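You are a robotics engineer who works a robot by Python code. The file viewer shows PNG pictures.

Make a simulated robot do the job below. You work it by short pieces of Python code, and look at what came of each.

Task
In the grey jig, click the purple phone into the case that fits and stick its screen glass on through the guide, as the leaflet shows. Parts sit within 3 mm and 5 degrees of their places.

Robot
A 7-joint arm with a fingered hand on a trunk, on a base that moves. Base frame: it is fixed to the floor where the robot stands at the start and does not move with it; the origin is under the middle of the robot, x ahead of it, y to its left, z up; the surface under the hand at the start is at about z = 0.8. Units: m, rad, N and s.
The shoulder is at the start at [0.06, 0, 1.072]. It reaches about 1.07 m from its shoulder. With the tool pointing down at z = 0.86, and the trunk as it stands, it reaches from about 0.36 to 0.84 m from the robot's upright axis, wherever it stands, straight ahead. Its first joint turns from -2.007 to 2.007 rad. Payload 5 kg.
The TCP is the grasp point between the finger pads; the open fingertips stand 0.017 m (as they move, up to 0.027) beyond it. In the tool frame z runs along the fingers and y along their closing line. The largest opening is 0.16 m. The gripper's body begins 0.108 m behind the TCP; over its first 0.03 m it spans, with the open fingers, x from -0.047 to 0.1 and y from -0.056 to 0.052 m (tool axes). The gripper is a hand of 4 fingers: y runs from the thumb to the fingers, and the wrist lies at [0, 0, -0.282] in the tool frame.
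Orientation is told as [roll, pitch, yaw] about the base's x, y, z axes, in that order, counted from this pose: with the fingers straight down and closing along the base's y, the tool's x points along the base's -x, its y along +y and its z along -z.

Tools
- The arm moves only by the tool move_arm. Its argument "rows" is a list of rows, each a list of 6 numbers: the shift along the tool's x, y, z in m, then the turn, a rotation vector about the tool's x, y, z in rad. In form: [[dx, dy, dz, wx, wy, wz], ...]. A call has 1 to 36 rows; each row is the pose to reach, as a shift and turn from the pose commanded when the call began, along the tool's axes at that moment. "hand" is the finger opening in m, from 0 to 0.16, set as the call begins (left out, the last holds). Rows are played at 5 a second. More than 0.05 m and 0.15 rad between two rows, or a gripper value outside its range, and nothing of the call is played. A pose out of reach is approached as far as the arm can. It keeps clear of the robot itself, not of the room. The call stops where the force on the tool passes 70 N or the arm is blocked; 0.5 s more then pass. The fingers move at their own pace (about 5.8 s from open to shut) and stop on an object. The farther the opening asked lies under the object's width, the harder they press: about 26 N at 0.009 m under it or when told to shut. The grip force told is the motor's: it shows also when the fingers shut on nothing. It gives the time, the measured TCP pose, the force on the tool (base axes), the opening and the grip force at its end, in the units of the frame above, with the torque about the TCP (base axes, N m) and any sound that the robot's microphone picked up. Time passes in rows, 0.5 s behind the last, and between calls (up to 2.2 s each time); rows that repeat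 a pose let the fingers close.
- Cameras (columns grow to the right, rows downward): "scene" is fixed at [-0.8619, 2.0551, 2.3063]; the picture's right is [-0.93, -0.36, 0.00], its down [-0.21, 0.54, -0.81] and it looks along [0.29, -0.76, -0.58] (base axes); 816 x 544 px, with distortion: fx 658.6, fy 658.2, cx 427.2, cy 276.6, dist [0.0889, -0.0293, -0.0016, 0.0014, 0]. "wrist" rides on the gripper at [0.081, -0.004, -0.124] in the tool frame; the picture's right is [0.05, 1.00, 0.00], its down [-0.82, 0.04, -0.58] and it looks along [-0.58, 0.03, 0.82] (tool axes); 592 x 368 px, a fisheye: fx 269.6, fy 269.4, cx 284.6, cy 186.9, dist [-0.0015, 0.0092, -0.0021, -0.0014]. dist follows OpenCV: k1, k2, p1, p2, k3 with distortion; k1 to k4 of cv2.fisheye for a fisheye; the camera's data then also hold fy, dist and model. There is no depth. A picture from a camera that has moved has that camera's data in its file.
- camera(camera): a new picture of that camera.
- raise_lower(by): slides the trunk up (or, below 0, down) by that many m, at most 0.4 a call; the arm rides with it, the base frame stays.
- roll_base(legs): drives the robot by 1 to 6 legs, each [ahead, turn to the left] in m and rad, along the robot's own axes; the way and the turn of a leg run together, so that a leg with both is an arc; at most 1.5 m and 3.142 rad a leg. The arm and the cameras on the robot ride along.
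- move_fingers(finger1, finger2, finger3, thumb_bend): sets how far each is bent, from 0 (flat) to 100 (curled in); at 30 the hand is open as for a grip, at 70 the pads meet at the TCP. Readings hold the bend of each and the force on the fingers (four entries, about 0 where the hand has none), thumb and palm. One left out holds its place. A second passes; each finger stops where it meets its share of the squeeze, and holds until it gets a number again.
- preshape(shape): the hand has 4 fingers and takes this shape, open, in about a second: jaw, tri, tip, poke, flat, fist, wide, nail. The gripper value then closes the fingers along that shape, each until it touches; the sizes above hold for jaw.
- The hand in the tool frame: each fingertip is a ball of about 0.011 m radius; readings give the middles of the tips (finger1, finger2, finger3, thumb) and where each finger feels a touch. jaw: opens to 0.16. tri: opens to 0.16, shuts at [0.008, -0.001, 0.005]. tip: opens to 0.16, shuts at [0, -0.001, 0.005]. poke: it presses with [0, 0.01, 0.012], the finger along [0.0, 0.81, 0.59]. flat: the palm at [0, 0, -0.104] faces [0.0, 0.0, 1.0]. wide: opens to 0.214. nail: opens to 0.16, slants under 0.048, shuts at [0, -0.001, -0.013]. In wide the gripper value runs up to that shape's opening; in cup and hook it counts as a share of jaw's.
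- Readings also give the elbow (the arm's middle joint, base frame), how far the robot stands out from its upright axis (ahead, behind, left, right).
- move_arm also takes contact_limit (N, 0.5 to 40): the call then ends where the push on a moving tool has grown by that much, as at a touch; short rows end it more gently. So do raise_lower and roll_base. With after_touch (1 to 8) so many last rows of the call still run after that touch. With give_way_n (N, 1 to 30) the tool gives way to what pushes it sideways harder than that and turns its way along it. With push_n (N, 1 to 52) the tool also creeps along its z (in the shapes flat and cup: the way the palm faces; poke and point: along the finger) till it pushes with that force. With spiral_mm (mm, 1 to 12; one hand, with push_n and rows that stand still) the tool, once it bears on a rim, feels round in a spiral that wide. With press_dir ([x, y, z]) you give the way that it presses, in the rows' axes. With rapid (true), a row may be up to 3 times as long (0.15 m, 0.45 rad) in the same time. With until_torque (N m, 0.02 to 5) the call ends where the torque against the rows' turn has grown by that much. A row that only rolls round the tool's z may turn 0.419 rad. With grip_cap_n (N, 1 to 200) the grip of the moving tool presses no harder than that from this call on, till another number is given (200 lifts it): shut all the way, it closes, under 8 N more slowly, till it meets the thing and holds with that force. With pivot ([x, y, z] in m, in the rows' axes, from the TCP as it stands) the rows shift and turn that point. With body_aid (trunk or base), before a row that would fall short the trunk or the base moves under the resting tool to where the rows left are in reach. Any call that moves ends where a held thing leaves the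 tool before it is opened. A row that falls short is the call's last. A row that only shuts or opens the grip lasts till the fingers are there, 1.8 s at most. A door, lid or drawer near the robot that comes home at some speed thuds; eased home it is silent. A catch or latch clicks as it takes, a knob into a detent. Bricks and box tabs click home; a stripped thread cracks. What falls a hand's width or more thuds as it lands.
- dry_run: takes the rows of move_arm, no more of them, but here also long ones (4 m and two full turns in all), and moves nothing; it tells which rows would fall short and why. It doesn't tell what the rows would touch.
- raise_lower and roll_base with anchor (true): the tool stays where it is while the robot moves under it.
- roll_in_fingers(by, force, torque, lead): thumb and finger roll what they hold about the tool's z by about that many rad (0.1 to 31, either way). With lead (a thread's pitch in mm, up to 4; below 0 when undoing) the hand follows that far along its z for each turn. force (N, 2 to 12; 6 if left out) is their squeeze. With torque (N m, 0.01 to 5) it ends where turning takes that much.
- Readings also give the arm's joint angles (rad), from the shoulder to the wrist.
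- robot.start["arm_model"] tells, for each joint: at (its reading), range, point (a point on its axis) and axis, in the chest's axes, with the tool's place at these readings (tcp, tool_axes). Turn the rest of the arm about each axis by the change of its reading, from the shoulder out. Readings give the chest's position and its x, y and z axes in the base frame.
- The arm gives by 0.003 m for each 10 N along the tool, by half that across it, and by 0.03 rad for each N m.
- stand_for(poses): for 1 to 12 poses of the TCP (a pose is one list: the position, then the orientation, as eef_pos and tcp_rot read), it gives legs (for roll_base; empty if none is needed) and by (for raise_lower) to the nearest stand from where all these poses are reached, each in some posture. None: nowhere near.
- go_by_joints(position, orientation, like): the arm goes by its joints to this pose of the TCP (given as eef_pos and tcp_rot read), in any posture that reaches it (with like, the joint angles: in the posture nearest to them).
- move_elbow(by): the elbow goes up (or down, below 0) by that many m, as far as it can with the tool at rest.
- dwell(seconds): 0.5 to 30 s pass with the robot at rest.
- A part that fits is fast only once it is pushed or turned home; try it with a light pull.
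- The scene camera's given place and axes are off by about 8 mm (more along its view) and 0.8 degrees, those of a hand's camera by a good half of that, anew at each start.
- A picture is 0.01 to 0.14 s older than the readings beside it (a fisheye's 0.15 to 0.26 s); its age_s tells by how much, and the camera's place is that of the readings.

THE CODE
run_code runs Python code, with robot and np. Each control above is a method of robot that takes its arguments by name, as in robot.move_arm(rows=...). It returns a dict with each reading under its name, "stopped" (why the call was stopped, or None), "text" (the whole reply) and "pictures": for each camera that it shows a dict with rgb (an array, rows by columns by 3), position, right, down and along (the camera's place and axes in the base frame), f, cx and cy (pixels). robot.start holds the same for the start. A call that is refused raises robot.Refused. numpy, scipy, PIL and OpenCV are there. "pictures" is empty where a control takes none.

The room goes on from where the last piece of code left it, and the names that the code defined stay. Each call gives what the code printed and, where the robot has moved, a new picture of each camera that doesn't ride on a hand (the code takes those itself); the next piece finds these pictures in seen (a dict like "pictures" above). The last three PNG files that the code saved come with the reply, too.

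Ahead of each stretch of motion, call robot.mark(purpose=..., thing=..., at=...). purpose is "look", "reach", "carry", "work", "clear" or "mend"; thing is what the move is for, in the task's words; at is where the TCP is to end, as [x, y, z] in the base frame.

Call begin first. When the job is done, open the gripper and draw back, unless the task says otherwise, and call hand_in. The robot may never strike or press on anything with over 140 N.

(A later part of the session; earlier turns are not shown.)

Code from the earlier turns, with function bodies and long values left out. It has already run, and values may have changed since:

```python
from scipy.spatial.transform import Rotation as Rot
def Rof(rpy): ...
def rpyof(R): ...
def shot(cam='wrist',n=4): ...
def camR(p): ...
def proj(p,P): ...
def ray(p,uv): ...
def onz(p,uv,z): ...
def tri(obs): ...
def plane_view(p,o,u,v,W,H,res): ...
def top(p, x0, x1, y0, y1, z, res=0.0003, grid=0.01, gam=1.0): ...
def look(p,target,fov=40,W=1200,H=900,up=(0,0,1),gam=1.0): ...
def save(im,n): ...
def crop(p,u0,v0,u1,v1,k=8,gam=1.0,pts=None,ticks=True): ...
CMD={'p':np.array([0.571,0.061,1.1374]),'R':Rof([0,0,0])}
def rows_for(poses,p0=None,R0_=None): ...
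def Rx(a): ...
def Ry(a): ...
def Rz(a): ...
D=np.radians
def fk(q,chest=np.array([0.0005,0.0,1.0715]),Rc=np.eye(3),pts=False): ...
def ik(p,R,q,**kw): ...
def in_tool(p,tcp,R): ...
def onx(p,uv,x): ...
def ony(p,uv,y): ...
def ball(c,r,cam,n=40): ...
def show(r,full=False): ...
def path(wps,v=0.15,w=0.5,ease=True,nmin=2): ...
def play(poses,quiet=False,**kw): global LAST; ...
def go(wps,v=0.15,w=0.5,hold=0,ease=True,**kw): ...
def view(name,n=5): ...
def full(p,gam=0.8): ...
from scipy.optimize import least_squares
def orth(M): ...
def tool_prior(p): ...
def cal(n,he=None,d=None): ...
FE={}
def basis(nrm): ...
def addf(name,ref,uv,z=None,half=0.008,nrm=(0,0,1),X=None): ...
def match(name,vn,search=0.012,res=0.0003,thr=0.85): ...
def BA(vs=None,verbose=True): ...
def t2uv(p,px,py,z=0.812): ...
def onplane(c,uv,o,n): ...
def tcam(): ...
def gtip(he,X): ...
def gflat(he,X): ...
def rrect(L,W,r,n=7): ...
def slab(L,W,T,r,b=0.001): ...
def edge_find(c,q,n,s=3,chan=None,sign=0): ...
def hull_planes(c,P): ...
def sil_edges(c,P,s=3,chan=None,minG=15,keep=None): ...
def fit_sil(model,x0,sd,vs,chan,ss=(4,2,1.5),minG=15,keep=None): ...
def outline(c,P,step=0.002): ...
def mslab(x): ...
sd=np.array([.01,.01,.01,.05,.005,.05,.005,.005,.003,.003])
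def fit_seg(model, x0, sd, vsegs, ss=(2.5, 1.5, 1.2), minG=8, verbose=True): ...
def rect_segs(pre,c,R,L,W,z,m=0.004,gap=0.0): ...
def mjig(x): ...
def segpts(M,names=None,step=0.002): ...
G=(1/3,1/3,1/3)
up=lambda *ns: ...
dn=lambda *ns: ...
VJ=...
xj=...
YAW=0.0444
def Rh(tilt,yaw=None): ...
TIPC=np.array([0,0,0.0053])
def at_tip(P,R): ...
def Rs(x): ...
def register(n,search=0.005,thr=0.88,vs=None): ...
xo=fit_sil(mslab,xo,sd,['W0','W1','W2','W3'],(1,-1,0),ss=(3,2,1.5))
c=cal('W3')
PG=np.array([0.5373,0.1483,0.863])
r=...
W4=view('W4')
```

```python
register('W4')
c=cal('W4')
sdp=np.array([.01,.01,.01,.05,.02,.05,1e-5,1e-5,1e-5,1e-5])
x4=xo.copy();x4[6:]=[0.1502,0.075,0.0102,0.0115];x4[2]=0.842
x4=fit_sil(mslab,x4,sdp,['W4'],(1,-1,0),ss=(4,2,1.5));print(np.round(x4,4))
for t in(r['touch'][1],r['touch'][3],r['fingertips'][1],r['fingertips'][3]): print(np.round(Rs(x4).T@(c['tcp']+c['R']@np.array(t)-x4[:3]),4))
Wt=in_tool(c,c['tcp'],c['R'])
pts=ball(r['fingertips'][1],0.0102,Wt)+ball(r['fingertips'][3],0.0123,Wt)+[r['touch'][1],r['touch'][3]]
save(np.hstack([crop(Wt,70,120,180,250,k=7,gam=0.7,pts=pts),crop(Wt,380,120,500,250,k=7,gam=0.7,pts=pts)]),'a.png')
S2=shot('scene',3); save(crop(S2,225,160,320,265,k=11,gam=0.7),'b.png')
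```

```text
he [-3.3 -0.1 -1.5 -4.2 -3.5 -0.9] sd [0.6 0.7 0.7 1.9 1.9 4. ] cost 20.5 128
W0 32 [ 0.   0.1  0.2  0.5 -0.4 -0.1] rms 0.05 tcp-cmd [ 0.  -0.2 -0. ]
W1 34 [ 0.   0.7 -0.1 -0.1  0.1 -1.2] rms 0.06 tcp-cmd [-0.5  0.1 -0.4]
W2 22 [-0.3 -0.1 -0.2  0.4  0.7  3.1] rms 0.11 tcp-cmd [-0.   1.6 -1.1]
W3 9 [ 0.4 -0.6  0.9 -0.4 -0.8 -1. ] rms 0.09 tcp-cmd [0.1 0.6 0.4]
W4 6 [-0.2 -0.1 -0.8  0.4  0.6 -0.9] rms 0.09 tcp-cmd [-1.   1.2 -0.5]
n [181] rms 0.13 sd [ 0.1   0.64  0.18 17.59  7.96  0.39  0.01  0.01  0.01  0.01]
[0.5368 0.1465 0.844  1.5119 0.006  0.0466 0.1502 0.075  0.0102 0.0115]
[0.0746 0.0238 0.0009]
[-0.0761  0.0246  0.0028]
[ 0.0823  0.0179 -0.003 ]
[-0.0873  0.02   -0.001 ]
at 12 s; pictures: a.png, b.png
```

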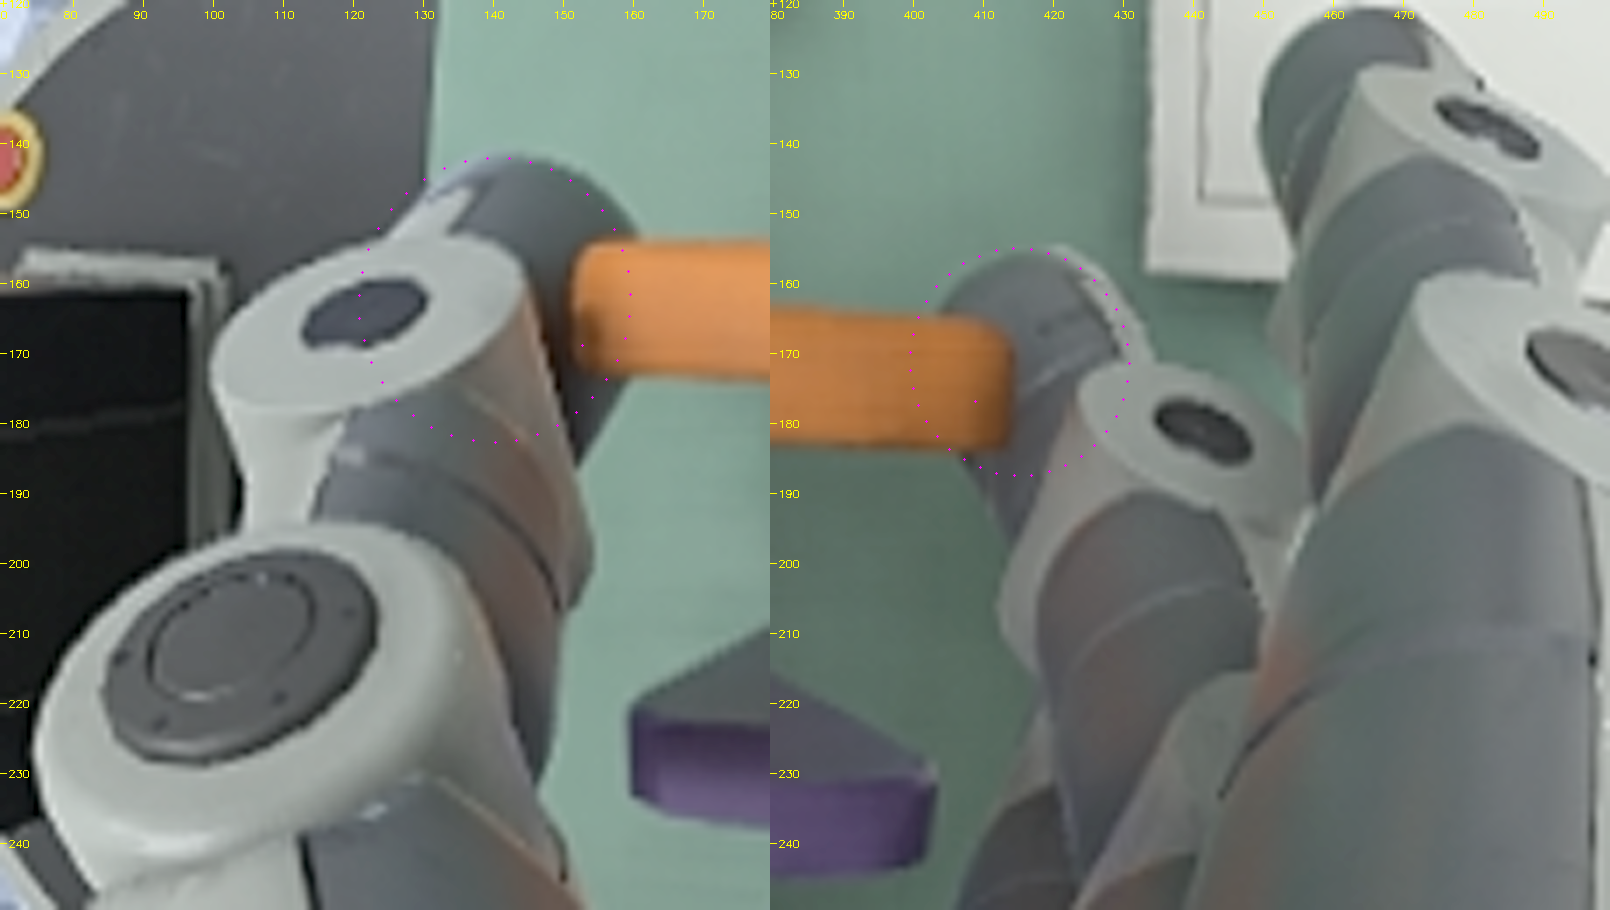

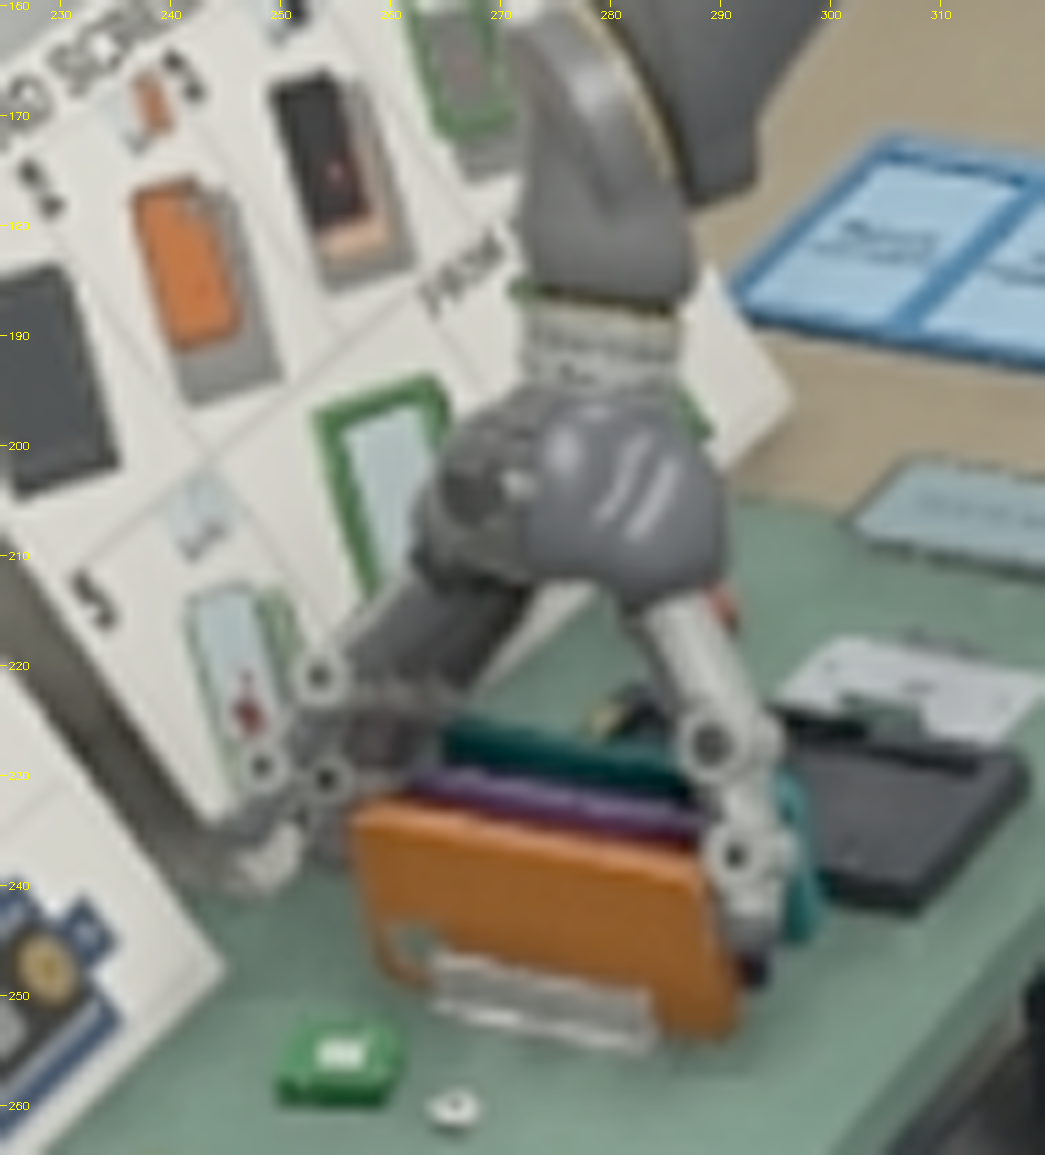

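```python
xj=fit_seg(mjig,xj,np.array([.01,.01,.01,.05,.01,.01,.01,.01,.005]),VJ,verbose=False)
YAW=0.045
def J(a,b,z): return np.r_[xj[:2],0]+Rz(YAW)@np.array([a,b,z])
def inJ(P): return (np.array(P)-np.r_[xj[:2],0])@Rz(YAW)
robot.mark(purpose='carry',thing='orange case',at=[0.534,0.014,0.834])
p0=CMD['p'];a0=inJ(p0)[0];print(inJ(p0))
r=go([(p0+[0,0.002,0.04],Rh(30,0.047)),(J(a0,0.146,0.962),Rh(27)),(J(a0/2,0.07,0.968),Rh(10)),(J(0,0.009,0.925),Rh(-3)),(J(0,0.0045,0.880),Rh(-5))],v=0.09,w=0.35)
W5=view('W5');save(full(W5),'a.png')
S2=shot('scene',3); save(crop(S2,245,150,340,255,k=11,gam=0.7),'b.png')
```

```text
[ 0.5348 -0.0078  0.8172  0.0464  0.1515  0.0776  0.1764  0.104   0.0107] sd [0.04 0.09 0.19 0.66 0.15 0.17 0.14 0.13 0.18]
[0.00956725 0.1531414  0.86758993]
{'stopped': None, 'time_s': 16.3, 'eef_pos': [0.5327, -0.0015, 0.8797], 'tcp_rot': [-0.002, -0.085, -1.525], 'contact_force': [-0.1, 0.0, -0.7], 'moment': [-0.02, -0.01, 0.01], 'finger_gap': 0.1508, 'grasp_force': 7.4, 'finger forces': [0.0, 6.4, 0.0, 0.0, 6.3, 0.0], 'fingertips': [[0.0294, 0.0941, 0.0056], [0.0, 0.0838, 0.007], [-0.0295, 0.1083, -0.0015], [-0.0012, -0.0861, 0.0051]], 'joint angles': [-0.075, 0.363, -0.033, 2.023, -0.34, 0.883, -0.155]}
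{'touch': [None, [0.0005, 0.0755, -0.0007], None, [0.0016, -0.075, -0.0036]], "joints allow a turn about the tool's z of": [5.061, -3.316]}
cmd [ 0.5346 -0.0033  0.88  ] [ 0.    -0.087 -1.526]
at 16 s; pictures: scene, a.png, b.png
```

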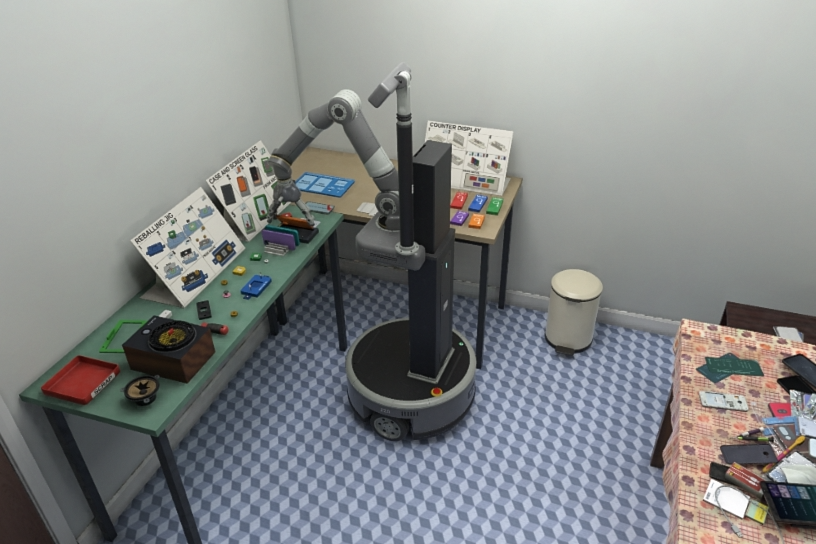

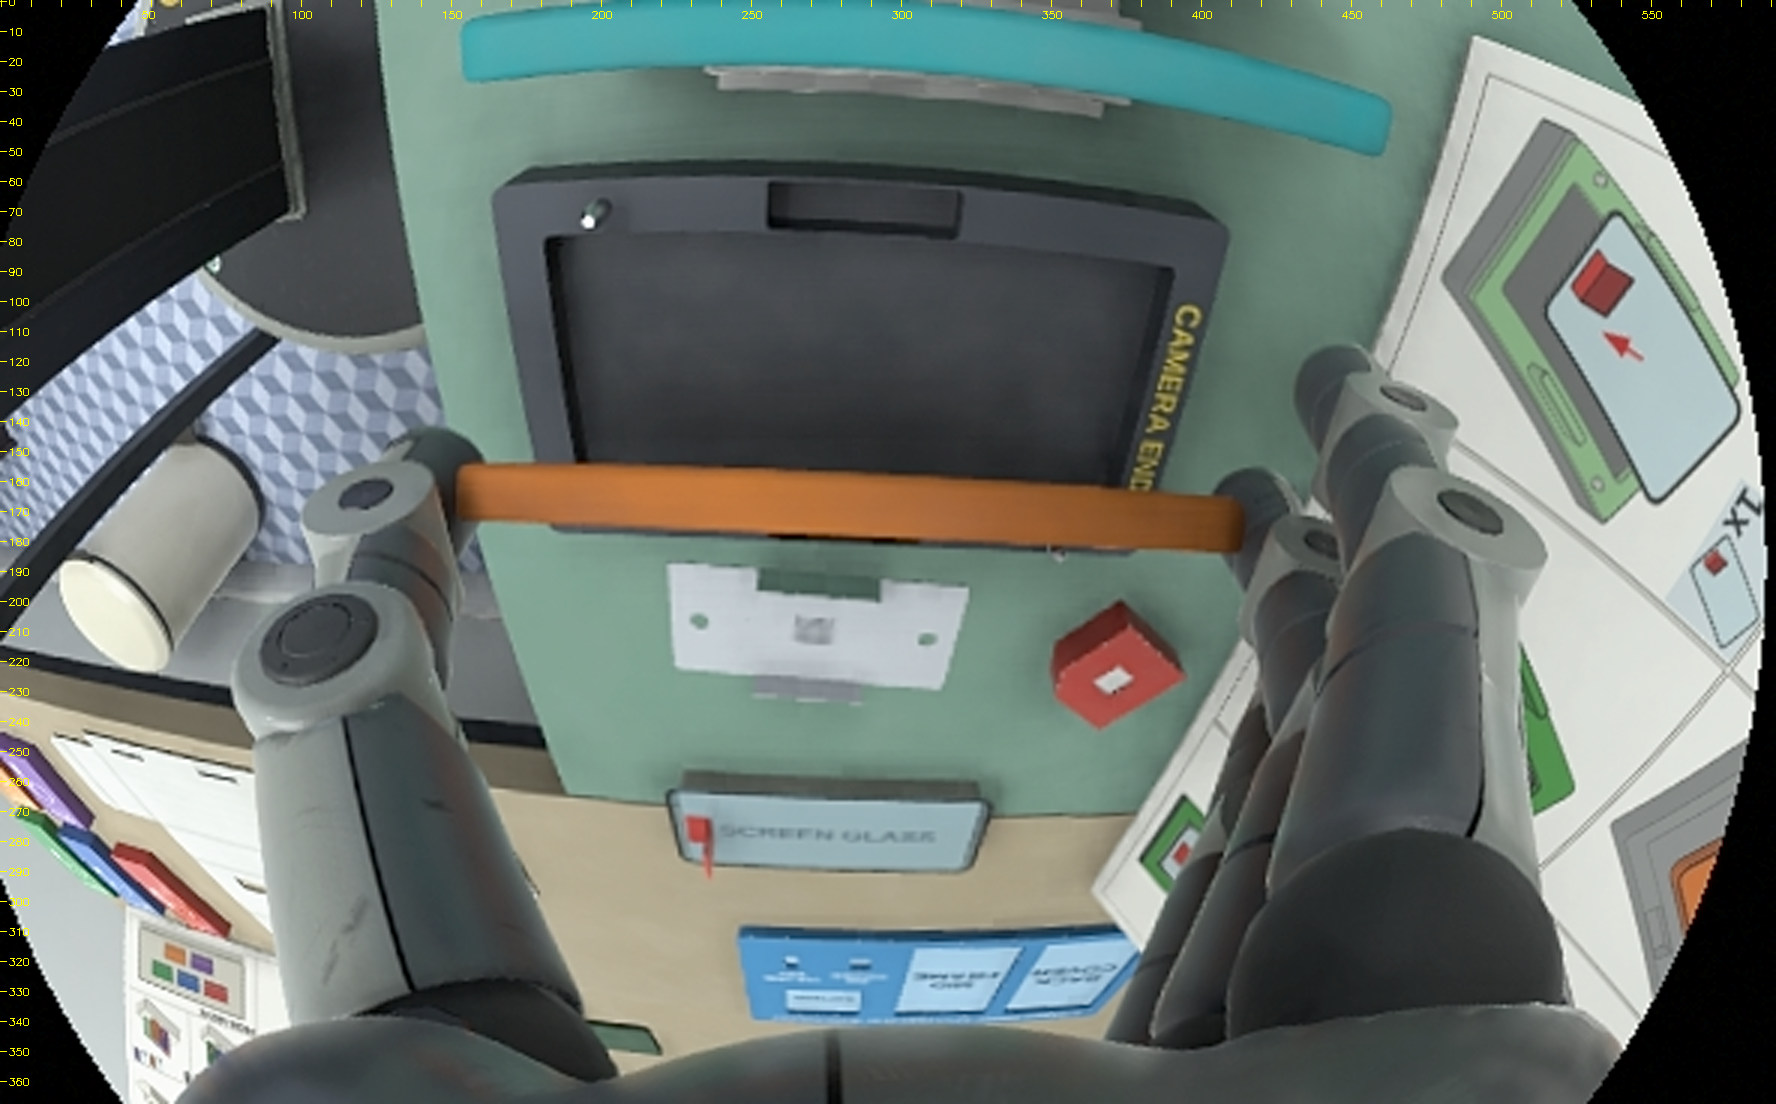

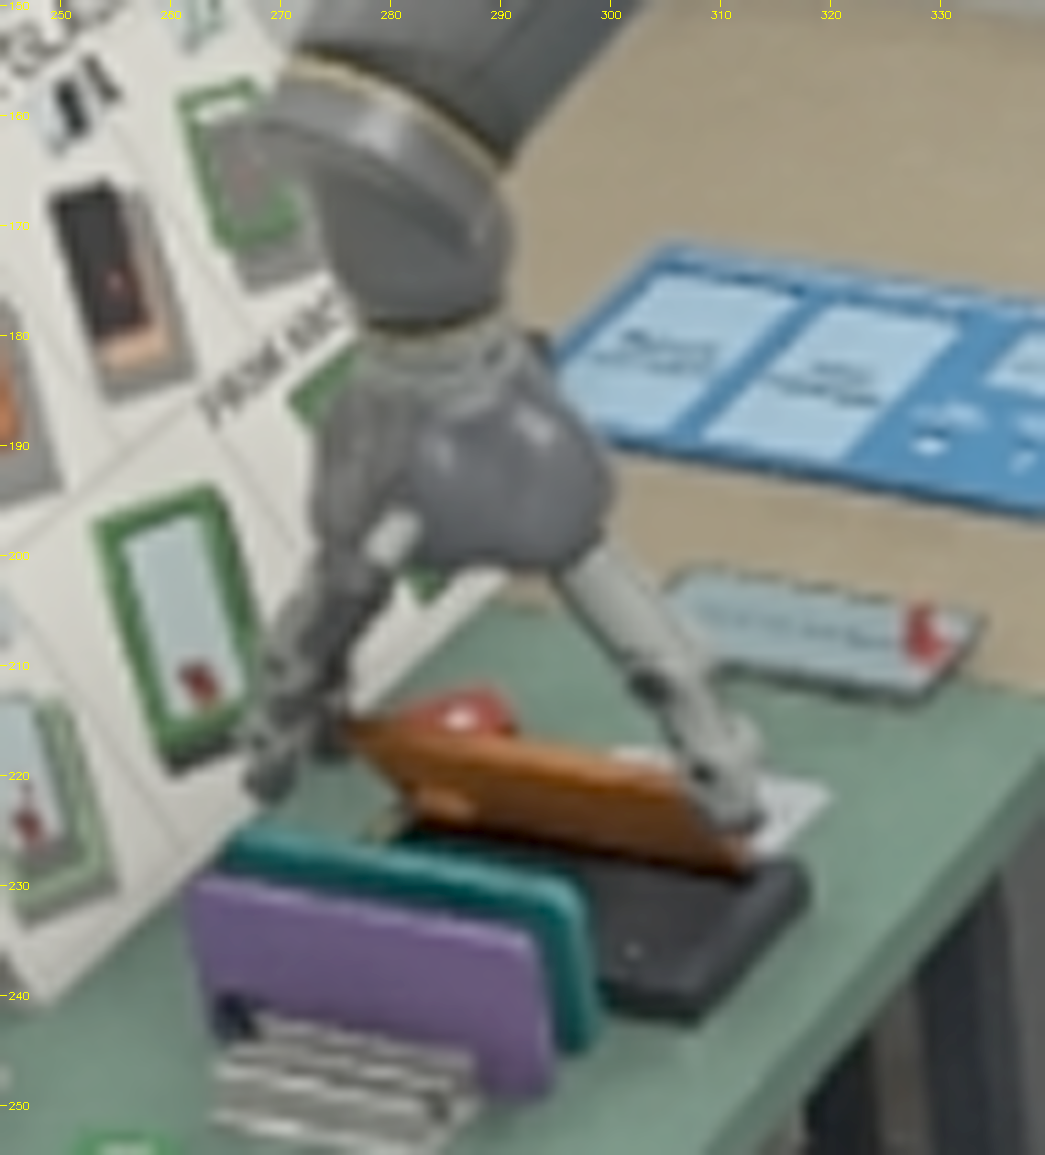

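```python
register('W5')
VJ['W5']={**up('pL1','pL2'),**dn('oL1','oL2')}
xj=fit_seg(mjig,xj,np.array([.01,.01,.01,.05,.01,.01,.01,.01,.005]),VJ,verbose=False)
xo=fit_sil(mslab,np.r_[xo[:6],0.1502,0.075,0.0102,0.0115],np.r_[sd[:6],.001,.001,.001,.001],['W0','W1','W2','W3'],(1,-1,0),ss=(2,1.5));print(np.round(xo,4))
x4=fit_sil(mslab,xo,np.r_[.003,.002,.001,.015,.005,.02,[1e-5]*4],['W4'],(1,-1,0),ss=(4,2,1.5));print(np.round(x4,4))
def carry(x,a,b):
    R=b['R']@a['R'].T; y=np.array(x); y[:3]=b['tcp']+R@(x[:3]-a['tcp']); y[3:6]=Rot.from_matrix(R@Rs(x)).as_euler('xyz'); return y
x5=carry(x4,cal('W4'),cal('W5'))
x5=fit_sil(mslab,x5,np.r_[.001,.001,.001,.01,.01,.01,[1e-5]*4],['W5'],(1,-1,0),ss=(2,1.5));print(np.round(x5,4))
def corners(x):
    for n,v in dict(botback=(0,-1,-1),botlip=(0,-1,1),topback=(0,1,-1),botF=(1,-1,-1),botN=(-1,-1,-1),topF=(1,1,-1),topN=(-1,1,-1)).items(): print(n,np.round(inJ(x[:3]+Rs(x)@(np.array(v)*x[6:9]/2)),4))
corners(x5); c=cal('W5'); print('tcp',inJ(c['tcp']),'cmd',inJ(CMD['p']))
save(crop(c,140,40,440,200,k=6,gam=0.6,pts=segpts(mjig(xj))+outline(c,mslab(x5))),'a.png')
```

```text
he [-3.2  0.  -1.7 -4.3 -3.2  0.8] sd [0.5 0.6 0.6 1.7 1.6 2.6] cost 23.2 154
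W0 32 [ 0.   0.1  0.2  0.5 -0.3  0.1] rms 0.06 tcp-cmd [ 0.  -0.2 -0. ]
W1 34 [-0.   0.6 -0.1 -0.1  0.1 -1.1] rms 0.06 tcp-cmd [-0.5  0.  -0.4]
W2 22 [-0.3 -0.1 -0.2  0.5  0.6  3.2] rms 0.13 tcp-cmd [-0.1  1.5 -1.1]
W3 9 [ 0.4 -0.6  0.9 -0.4 -0.8 -1.1] rms 0.08 tcp-cmd [0.1 0.6 0.4]
W4 6 [-0.3 -0.1 -0.8  0.4  0.6 -1. ] rms 0.1 tcp-cmd [-1.1  1.2 -0.5]
W5 13 [ 0.2  0.1  0.  -0.3 -0.  -0.3] rms 0.07 tcp-cmd [-1.   1.5 -0.7]
[ 0.5344 -0.0078  0.8172  0.046   0.1516  0.0775  0.1765  0.104   0.0106] sd [0.04 0.08 0.19 0.39 0.15 0.08 0.14 0.09 0.16]
n [72, 74, 129, 156] rms 0.23 sd [0.07 0.02 0.22 0.61 2.8  0.35 0.28 0.55 0.05 0.52]
[ 0.5372  0.1478  0.8445  1.5235 -0.0035  0.0457  0.1496  0.0725  0.01    0.0115]
n [177] rms 0.15 sd [ 0.22  0.46  0.36 13.06  4.34  0.35  0.01  0.01  0.01  0.01]
[ 0.5355  0.1472  0.8477  1.5291 -0.001   0.0451  0.1496  0.0725  0.01    0.0115]
n [168] rms 0.18 sd [1.   0.3  0.38 9.38 5.48 4.   0.01 0.01 0.01 0.01]
[ 0.5332 -0.0112  0.865   0.9243 -0.0043  0.047   0.1496  0.0725  0.01    0.0115]
botback [-0.0012 -0.0212  0.8331]
botlip [-0.0012 -0.0292  0.8391]
topback [-0.0015  0.0225  0.891 ]
botF [ 0.0736 -0.0211  0.8334]
botN [-0.076  -0.0214  0.8328]
topF [0.0733 0.0226 0.8913]
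topN [-0.0763  0.0223  0.8907]
tcp [-0.00061833  0.00598003  0.87925736] cmd [0.00034768 0.00447785 0.88      ]
at 16 s; pictures: a.png
```

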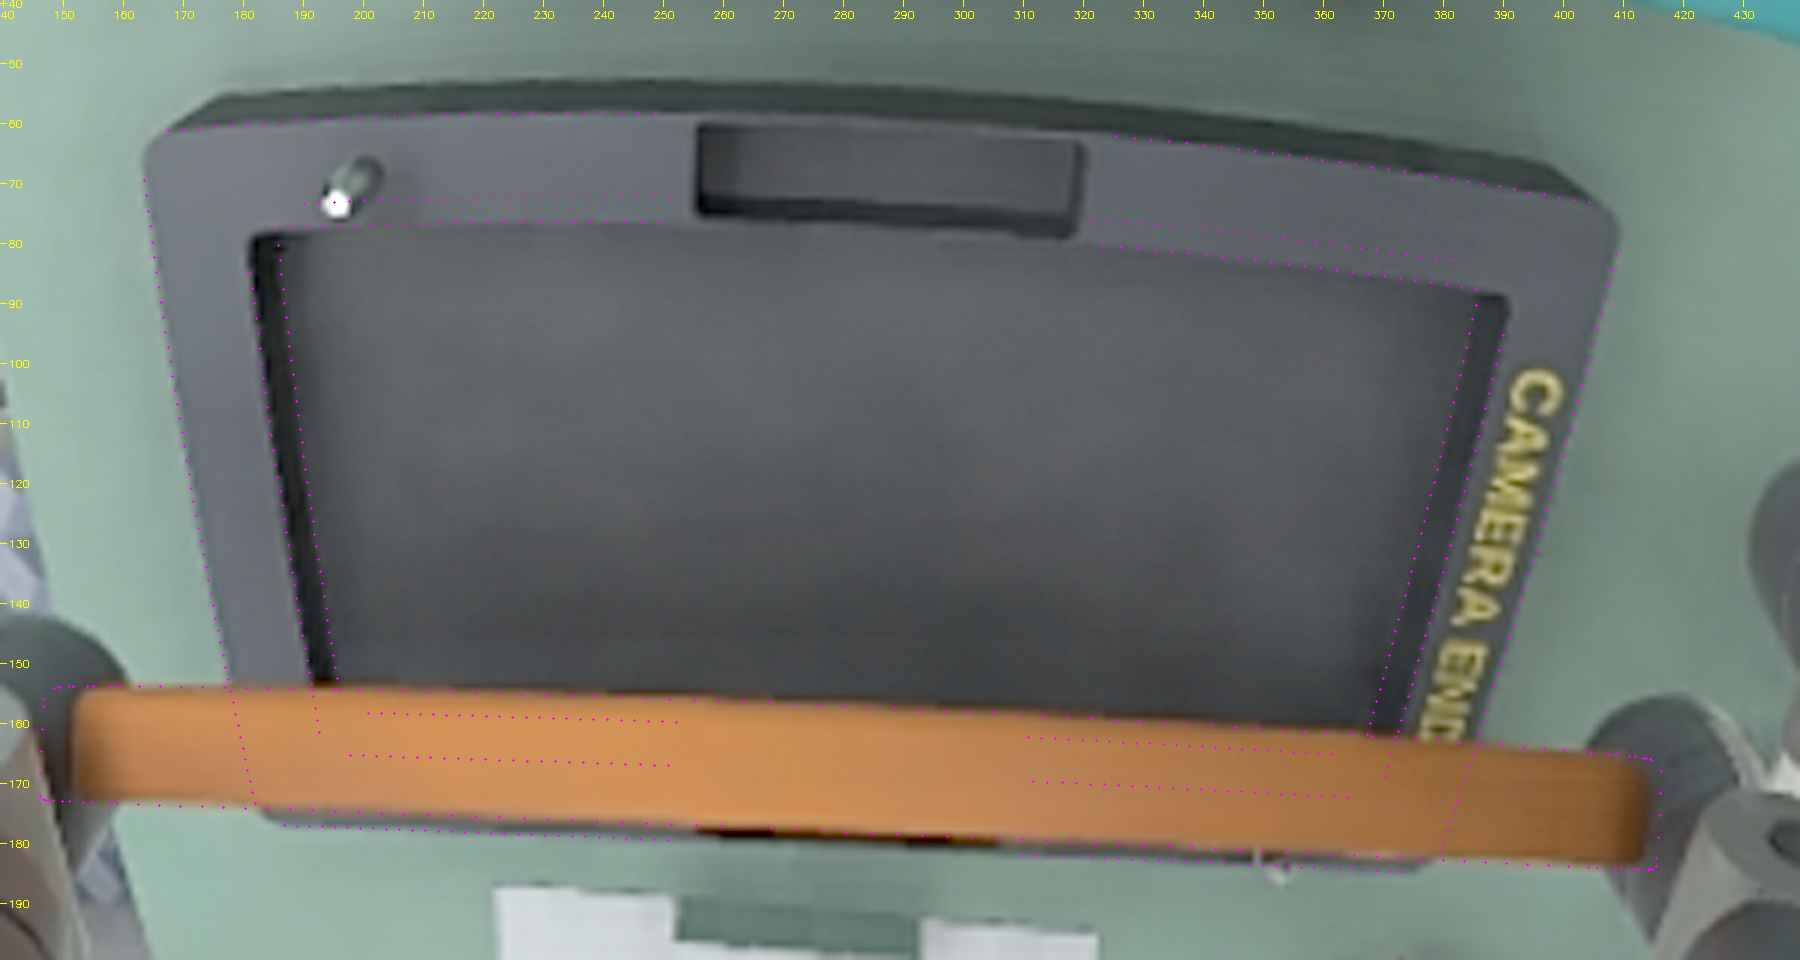

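```python
xo2=np.r_[0.5372,0.1477,0.8425,1.5235,0,0.0457,0.150,0.075,0.0101,0.0115]
x4=fit_sil(mslab,xo2,np.r_[.003,.002,.003,.015,.003,.02,1e-5,1e-5,.001,1e-5],['W4'],(1,-1,0),ss=(4,3,2));print(np.round(x4,4))
x5=carry(x4,cal('W4'),cal('W5'))
x5=fit_sil(mslab,x5,np.r_[.001,.001,.001,.01,.003,.003,1e-5,1e-5,.001,1e-5],['W5'],(1,-1,0),ss=(3,2),minG=8);print(np.round(x5,4))
corners(x5)
print(Rs(x5).T@(c['tcp']-x5[:3]))
save(crop(c,140,130,440,200,k=6,gam=0.6,pts=outline(c,mslab(x5))),'a.png')
```

```text
n [181] rms 0.13 sd [ 0.09  0.45  0.17 12.33  2.84  0.33  0.01  0.01  0.03  0.01]
[0.5367 0.1465 0.8441 1.5127 0.0006 0.045  0.15   0.075  0.0102 0.0115]
n [188] rms 0.2 sd [0.07 0.25 0.23 8.53 2.31 1.7  0.01 0.01 0.03 0.01]
[ 0.5346 -0.0154  0.8604  0.9055  0.0005  0.0434  0.15    0.075   0.0104  0.0115]
botback [-0.0002 -0.0267  0.8277]
botlip [-0.0002 -0.0349  0.8341]
topback [-0.0001  0.0196  0.8867]
botF [ 0.0748 -0.0268  0.8277]
botN [-0.0752 -0.0266  0.8277]
topF [0.0749 0.0195 0.8867]
topN [-0.0751  0.0197  0.8868]
[-0.00052119  0.02322315  0.00090576]
at 16 s; pictures: a.png
```

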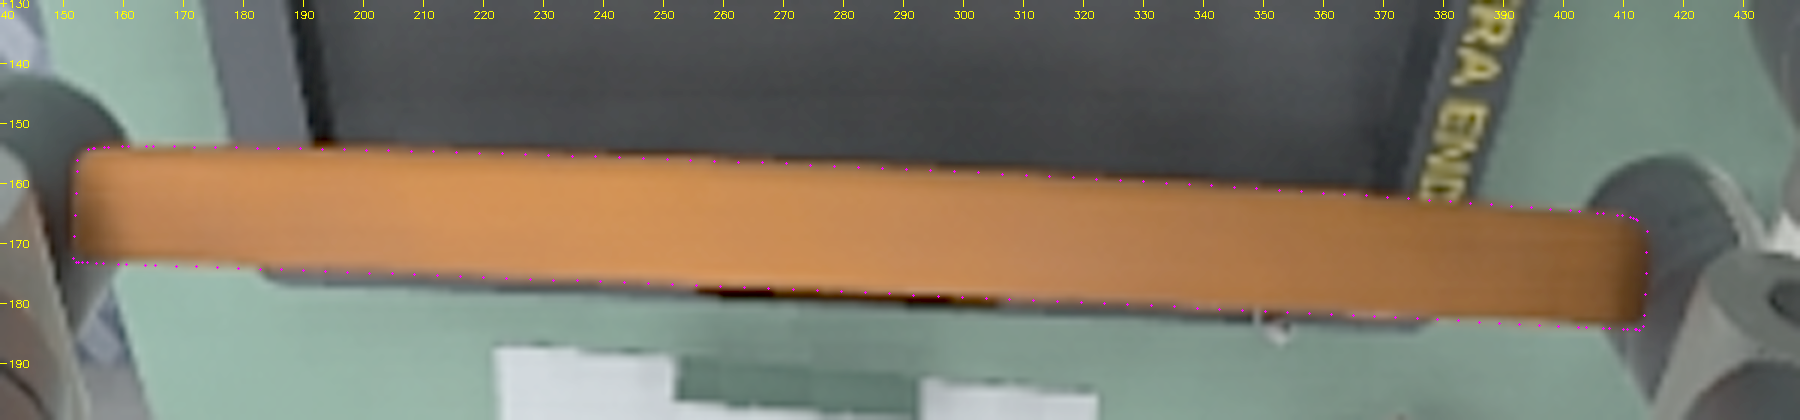

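```python
OFF=cal('W5')['tcp']-CMD['p']; print(OFF)
FL=0.8066
def arc(al,tilt,u=0.0607,n=0.006,T=0.0103,ylip=-0.0368,fl=FL,xo_=-0.0005,dz=0):
    a=D(al); return (J(xo_,ylip+u*np.cos(a)+(T-n)*np.sin(a),fl+dz+u*np.sin(a)+n*np.cos(a))-OFF,Rh(tilt))
r=go([arc(53,-4,dz=0.008),arc(54,-3),arc(47,-1),arc(40,1),arc(34,2)],v=0.022,w=0.2,contact_limit=6)
W6=view('W6');save(full(W6),'a.png')
```

```text
[-0.0010326   0.0014572  -0.00074264]
{'stopped': None, 'time_s': 19.2, 'eef_pos': [0.533, 0.0066, 0.8471], 'tcp_rot': [0.002, 0.034, -1.526], 'contact_force': [0.9, 0.8, 0.6], 'moment': [-0.03, -0.05, -0.05], 'finger_gap': 0.1508, 'grasp_force': 7.3, 'finger forces': [0.0, 5.8, 0.1, 0.0, 5.8, 0.0], 'fingertips': [[0.0294, 0.0941, 0.0056], [0.0, 0.0838, 0.007], [-0.0295, 0.1083, -0.0015], [-0.0012, -0.0861, 0.0051]], 'joint angles': [0.037, 0.422, 0.035, 2.037, -0.175, 0.796, -0.283]}
{'touch': [None, [-0.0004, 0.0747, 0.0003], None, [0.0004, -0.0748, -0.003]], "joints allow a turn about the tool's z of": [5.061, -3.316]}
cmd [0.5342 0.0067 0.8463] [ 0.     0.035 -1.526]
at 19 s; pictures: scene, a.png
```

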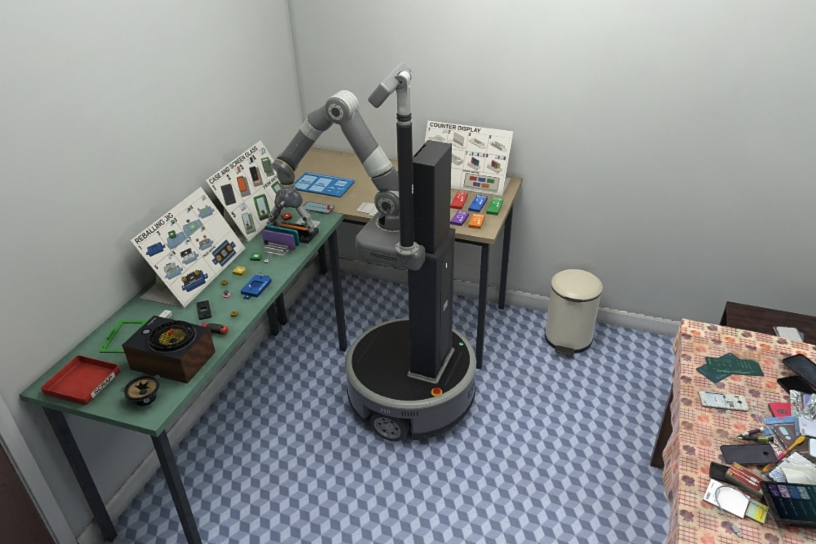

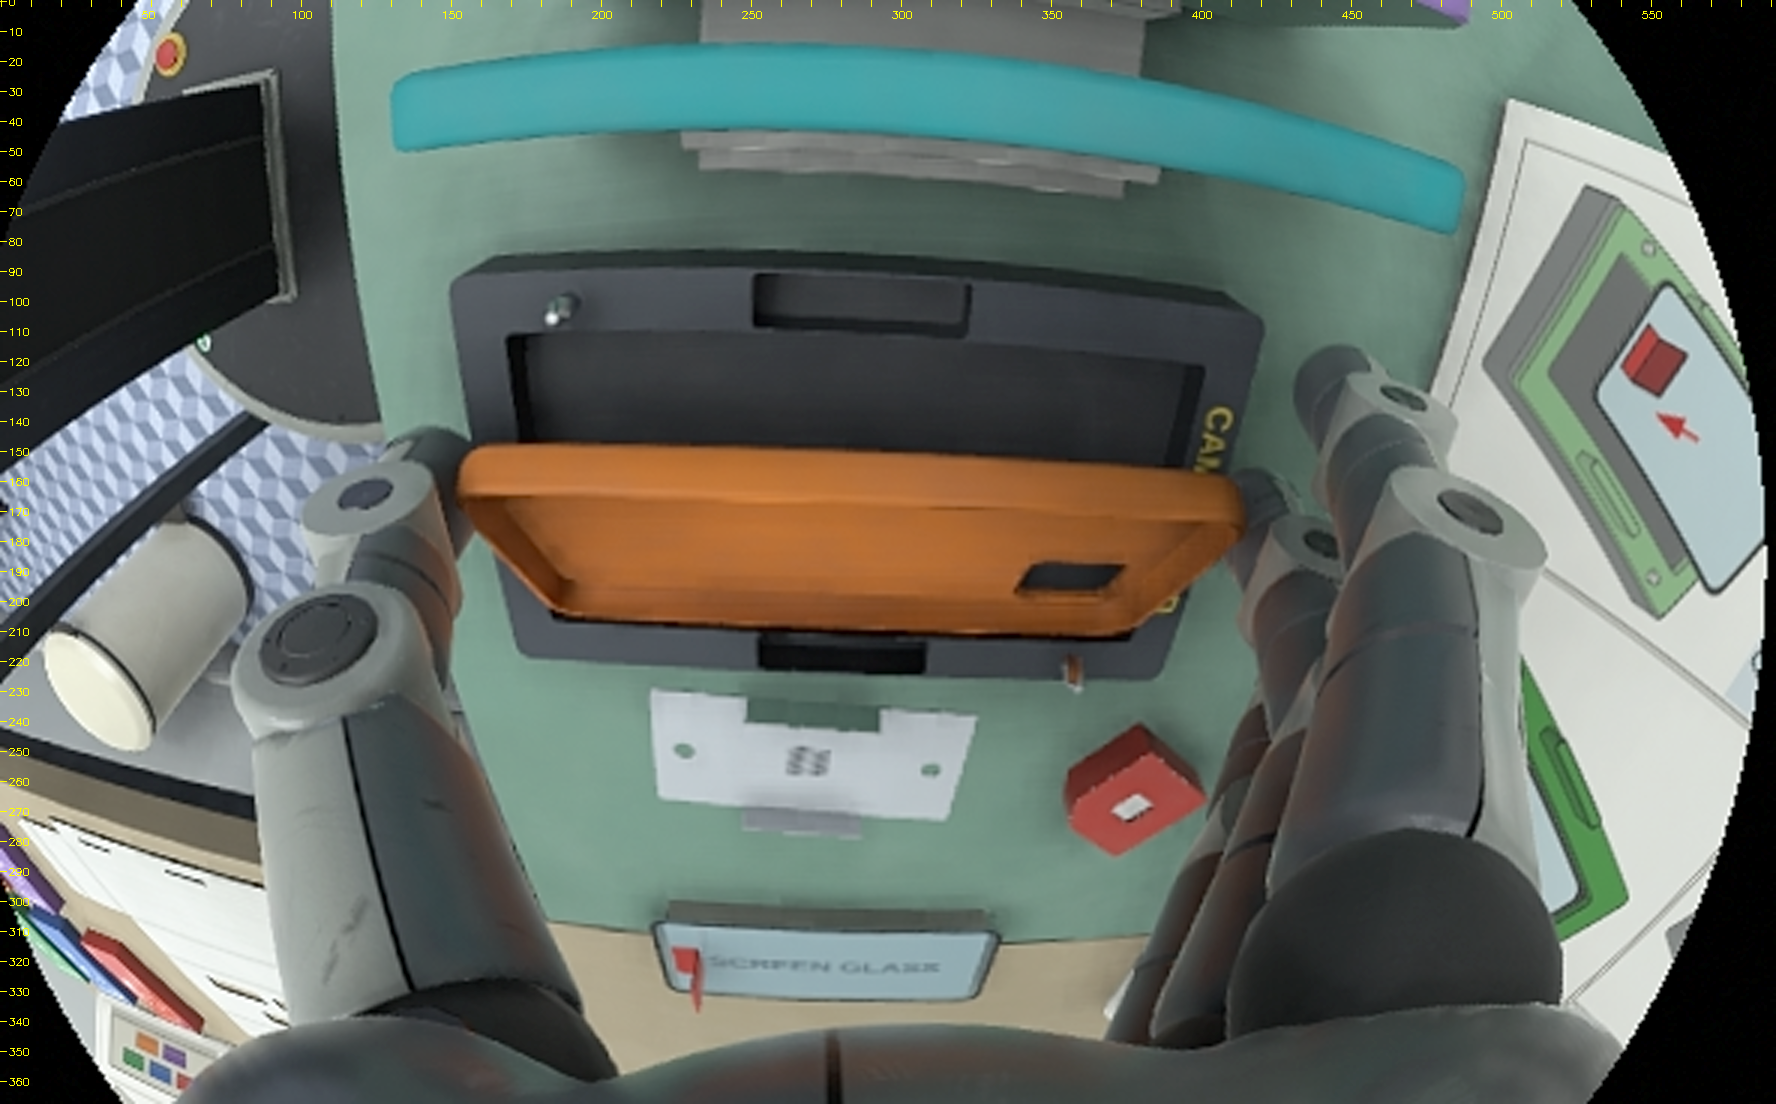

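```python
register('W6'); c=cal('W6')
def guess(c,al,dims,u,n):
    R=Rz(YAW)@Rx(D(al)); return np.r_[c['tcp']+R@np.array([0.0005,dims[1]/2-u,dims[2]/2-n]),D(al),0,YAW,dims]
x6=fit_sil(mslab,guess(c,34,x5[6:],0.0607,0.006),np.r_[.003,.003,.003,.1,.02,.02,1e-5,.002,1e-5,.002],['W6'],(1,-0.3,-0.7),ss=(5,3,2),minG=8);print(np.round(x6,4),np.degrees(x6[3]))
corners(x6);print('tcp',inJ(c['tcp']),Rs(x6).T@(c['tcp']-x6[:3]))
save(crop(c,140,80,440,240,k=6,gam=0.6,pts=outline(c,mslab(x6))+segpts(mjig(xj),[k for k in mjig(xj) if k[0]!='f'])),'a.png')
```

```text
he [-3.2 -0.1 -1.7 -4.4 -3.2  0.3] sd [0.5 0.6 0.6 1.7 1.5 2.3] cost 27.0 180
W0 32 [ 0.   0.   0.3  0.4 -0.3 -0. ] rms 0.06 tcp-cmd [ 0.  -0.3  0.1]
W1 34 [-0.   0.6 -0.1 -0.   0.1 -1.2] rms 0.07 tcp-cmd [-0.5  0.  -0.4]
W2 22 [-0.3 -0.1 -0.4  0.9  0.5  3.1] rms 0.13 tcp-cmd [-0.   1.5 -1.2]
W3 9 [ 0.5 -0.5  0.8 -0.3 -0.8 -1.1] rms 0.08 tcp-cmd [0.1 0.6 0.3]
W4 6 [-0.3 -0.1 -0.9  0.5  0.6 -1. ] rms 0.11 tcp-cmd [-1.   1.2 -0.6]
W5 13 [ 0.4  0.1 -0.3  0.5 -0.4 -0.8] rms 0.05 tcp-cmd [-0.9  1.4 -1. ]
W6 13 [-0.3  0.   0.5 -1.4  0.3  0.8] rms 0.06 tcp-cmd [-1.1 -0.   0.9]
n [198] rms 0.2 sd [0.09 0.12 0.15 2.96 2.02 1.3  0.01 0.54 0.01 0.29]
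[ 0.5346 -0.0125  0.8325  0.6115  0.0031  0.0484  0.15    0.0733  0.0104  0.0091] 35.03483171229577
botback [-0.0001 -0.0318  0.8072]
botlip [-0.     -0.0378  0.8157]
topback [-0.0001  0.0283  0.8493]
botF [ 0.0749 -0.0315  0.807 ]
botN [-0.0751 -0.032   0.8074]
topF [0.0749 0.0285 0.849 ]
topN [-0.0751  0.028   0.8495]
tcp [-0.00064635  0.01442738  0.84715422] [-0.00056294  0.0241052   0.00098381]
at 19 s; pictures: a.png
```

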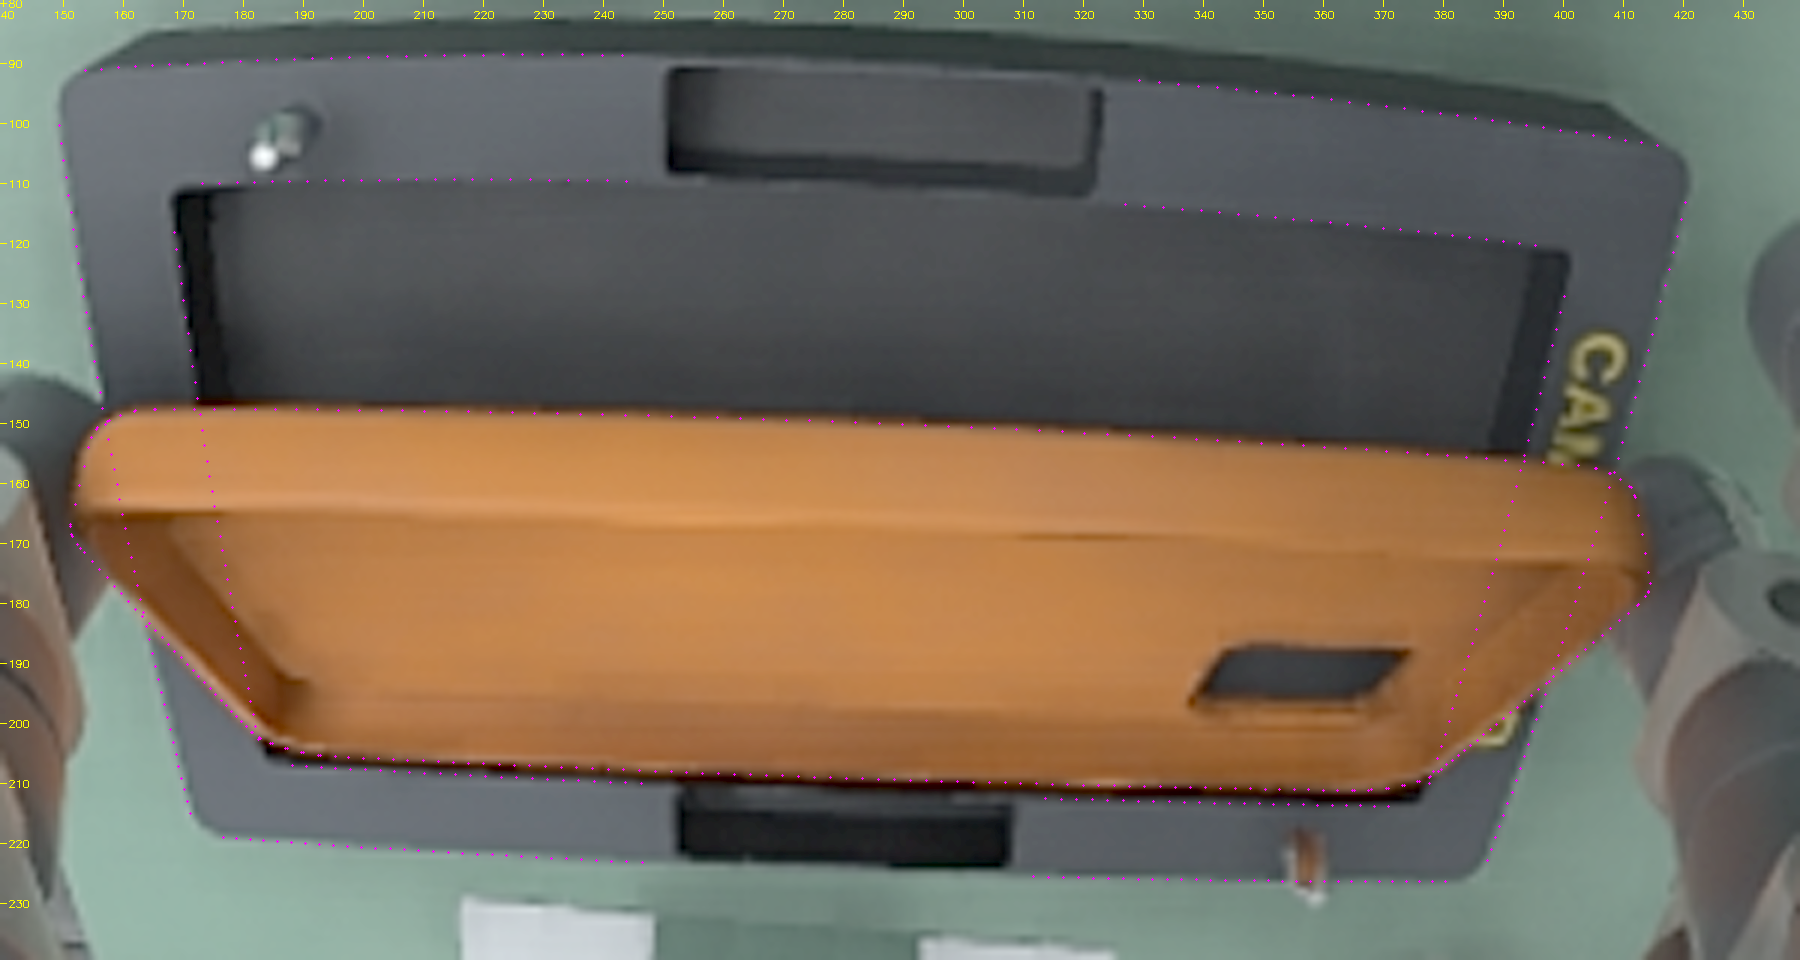

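```python
OFF=cal('W6')['tcp']-CMD['p']; FL=0.807
kw=dict(ylip=-0.0375,fl=FL)
pe,Re=arc(14.5,-4,ylip=-0.0378,fl=FL); pe[2]=0.8358-OFF[2]
r=go([arc(29,3,**kw),arc(22.5,4,**kw),(pe,Re)],v=0.018,w=0.2,contact_limit=6)
W7=view('W7');register('W7'); c=cal('W7')
x7=fit_sil(mslab,guess(c,15,x6[6:],0.0607,0.006),np.r_[.003,.003,.003,.1,.02,.02,1e-5,.002,1e-5,.002],['W7'],(1,-0.3,-0.7),ss=(5,3,2),minG=8);print(np.round(x7,4),np.degrees(x7[3]))
corners(x7);print('tcp',inJ(c['tcp']),Rs(x7).T@(c['tcp']-x7[:3]))
save(crop(c,130,70,470,260,k=5,gam=0.6,pts=outline(c,mslab(x7))+segpts(mjig(xj),[k for k in mjig(xj) if k[0]!='f'])),'a.png')
```

```text
{'stopped': None, 'time_s': 21.7, 'eef_pos': [0.5345, 0.0137, 0.8358], 'tcp_rot': [-0.001, -0.068, -1.523], 'contact_force': [-0.7, -0.3, -0.3], 'moment': [0.01, -0.02, 0.01], 'finger_gap': 0.1508, 'grasp_force': 7.7, 'finger forces': [0.1, 6.1, 0.1, 0.1, 6.1, 0.0], 'fingertips': [[0.0294, 0.0941, 0.0056], [0.0, 0.0838, 0.007], [-0.0295, 0.1083, -0.0015], [-0.0012, -0.0861, 0.0051]], 'joint angles': [-0.101, 0.445, -0.035, 2.039, -0.288, 0.768, -0.106]}
{'touch': [None, [0.0004, 0.075, 0.002], None, [0.0001, -0.0763, -0.0001]], "joints allow a turn about the tool's z of": [4.887, -3.491]}
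cmd [0.534  0.0143 0.8349] [ 0.    -0.07  -1.526]
he [-3.2 -0.3 -1.6 -4.7 -4.  -1.7] sd [0.5 0.6 0.6 1.7 1.4 2.2] cost 53.3 206
W0 32 [ 0.1  0.1  0.2  0.3 -0.4  0.2] rms 0.06 tcp-cmd [ 0.1 -0.2 -0. ]
W1 34 [ 0.1  0.6 -0.1 -0.   0.1 -0.7] rms 0.07 tcp-cmd [-0.4  0.  -0.4]
W2 22 [-0.2 -0.2 -0.2  0.7  0.7  3.5] rms 0.14 tcp-cmd [ 0.1  1.5 -1.1]
W3 9 [ 0.5 -0.5  0.9 -0.4 -0.9 -0.9] rms 0.07 tcp-cmd [0.2 0.6 0.3]
W4 6 [-0.2 -0.1 -0.8  0.4  0.5 -0.9] rms 0.1 tcp-cmd [-0.9  1.2 -0.5]
W5 13 [ 0.8 -0.  -0.1 -0.7 -0.2  0.3] rms 0.09 tcp-cmd [-0.4  1.4 -0.8]
W6 13 [ 0.1 -0.1  0.7 -3.2  0.8  1.8] rms 0.12 tcp-cmd [-0.7 -0.2  1. ]
W7 13 [-1.3  0.2 -0.5  3.4 -1.1 -3.2] rms 0.22 tcp-cmd [-0.8  0.5 -0.5]
n [202] rms 0.18 sd [0.08 0.1  0.09 3.2  1.59 1.25 0.01 0.38 0.01 0.24]
[ 0.5346 -0.0075  0.8258  0.3315  0.0007  0.0517  0.15    0.075   0.0104  0.0099] 18.995285102762505
botback [ 0.0004 -0.0335  0.8086]
botlip [ 0.0004 -0.0369  0.8185]
topback [-0.0001  0.0374  0.8331]
botF [ 0.0754 -0.033   0.8086]
botN [-0.0746 -0.034   0.8087]
topF [0.0749 0.0379 0.833 ]
topN [-0.0751  0.0369  0.8331]
tcp [-0.00019212  0.02258277  0.83442656] [-0.00020218  0.0239373   0.00090408]
at 22 s; pictures: scene, a.png
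```

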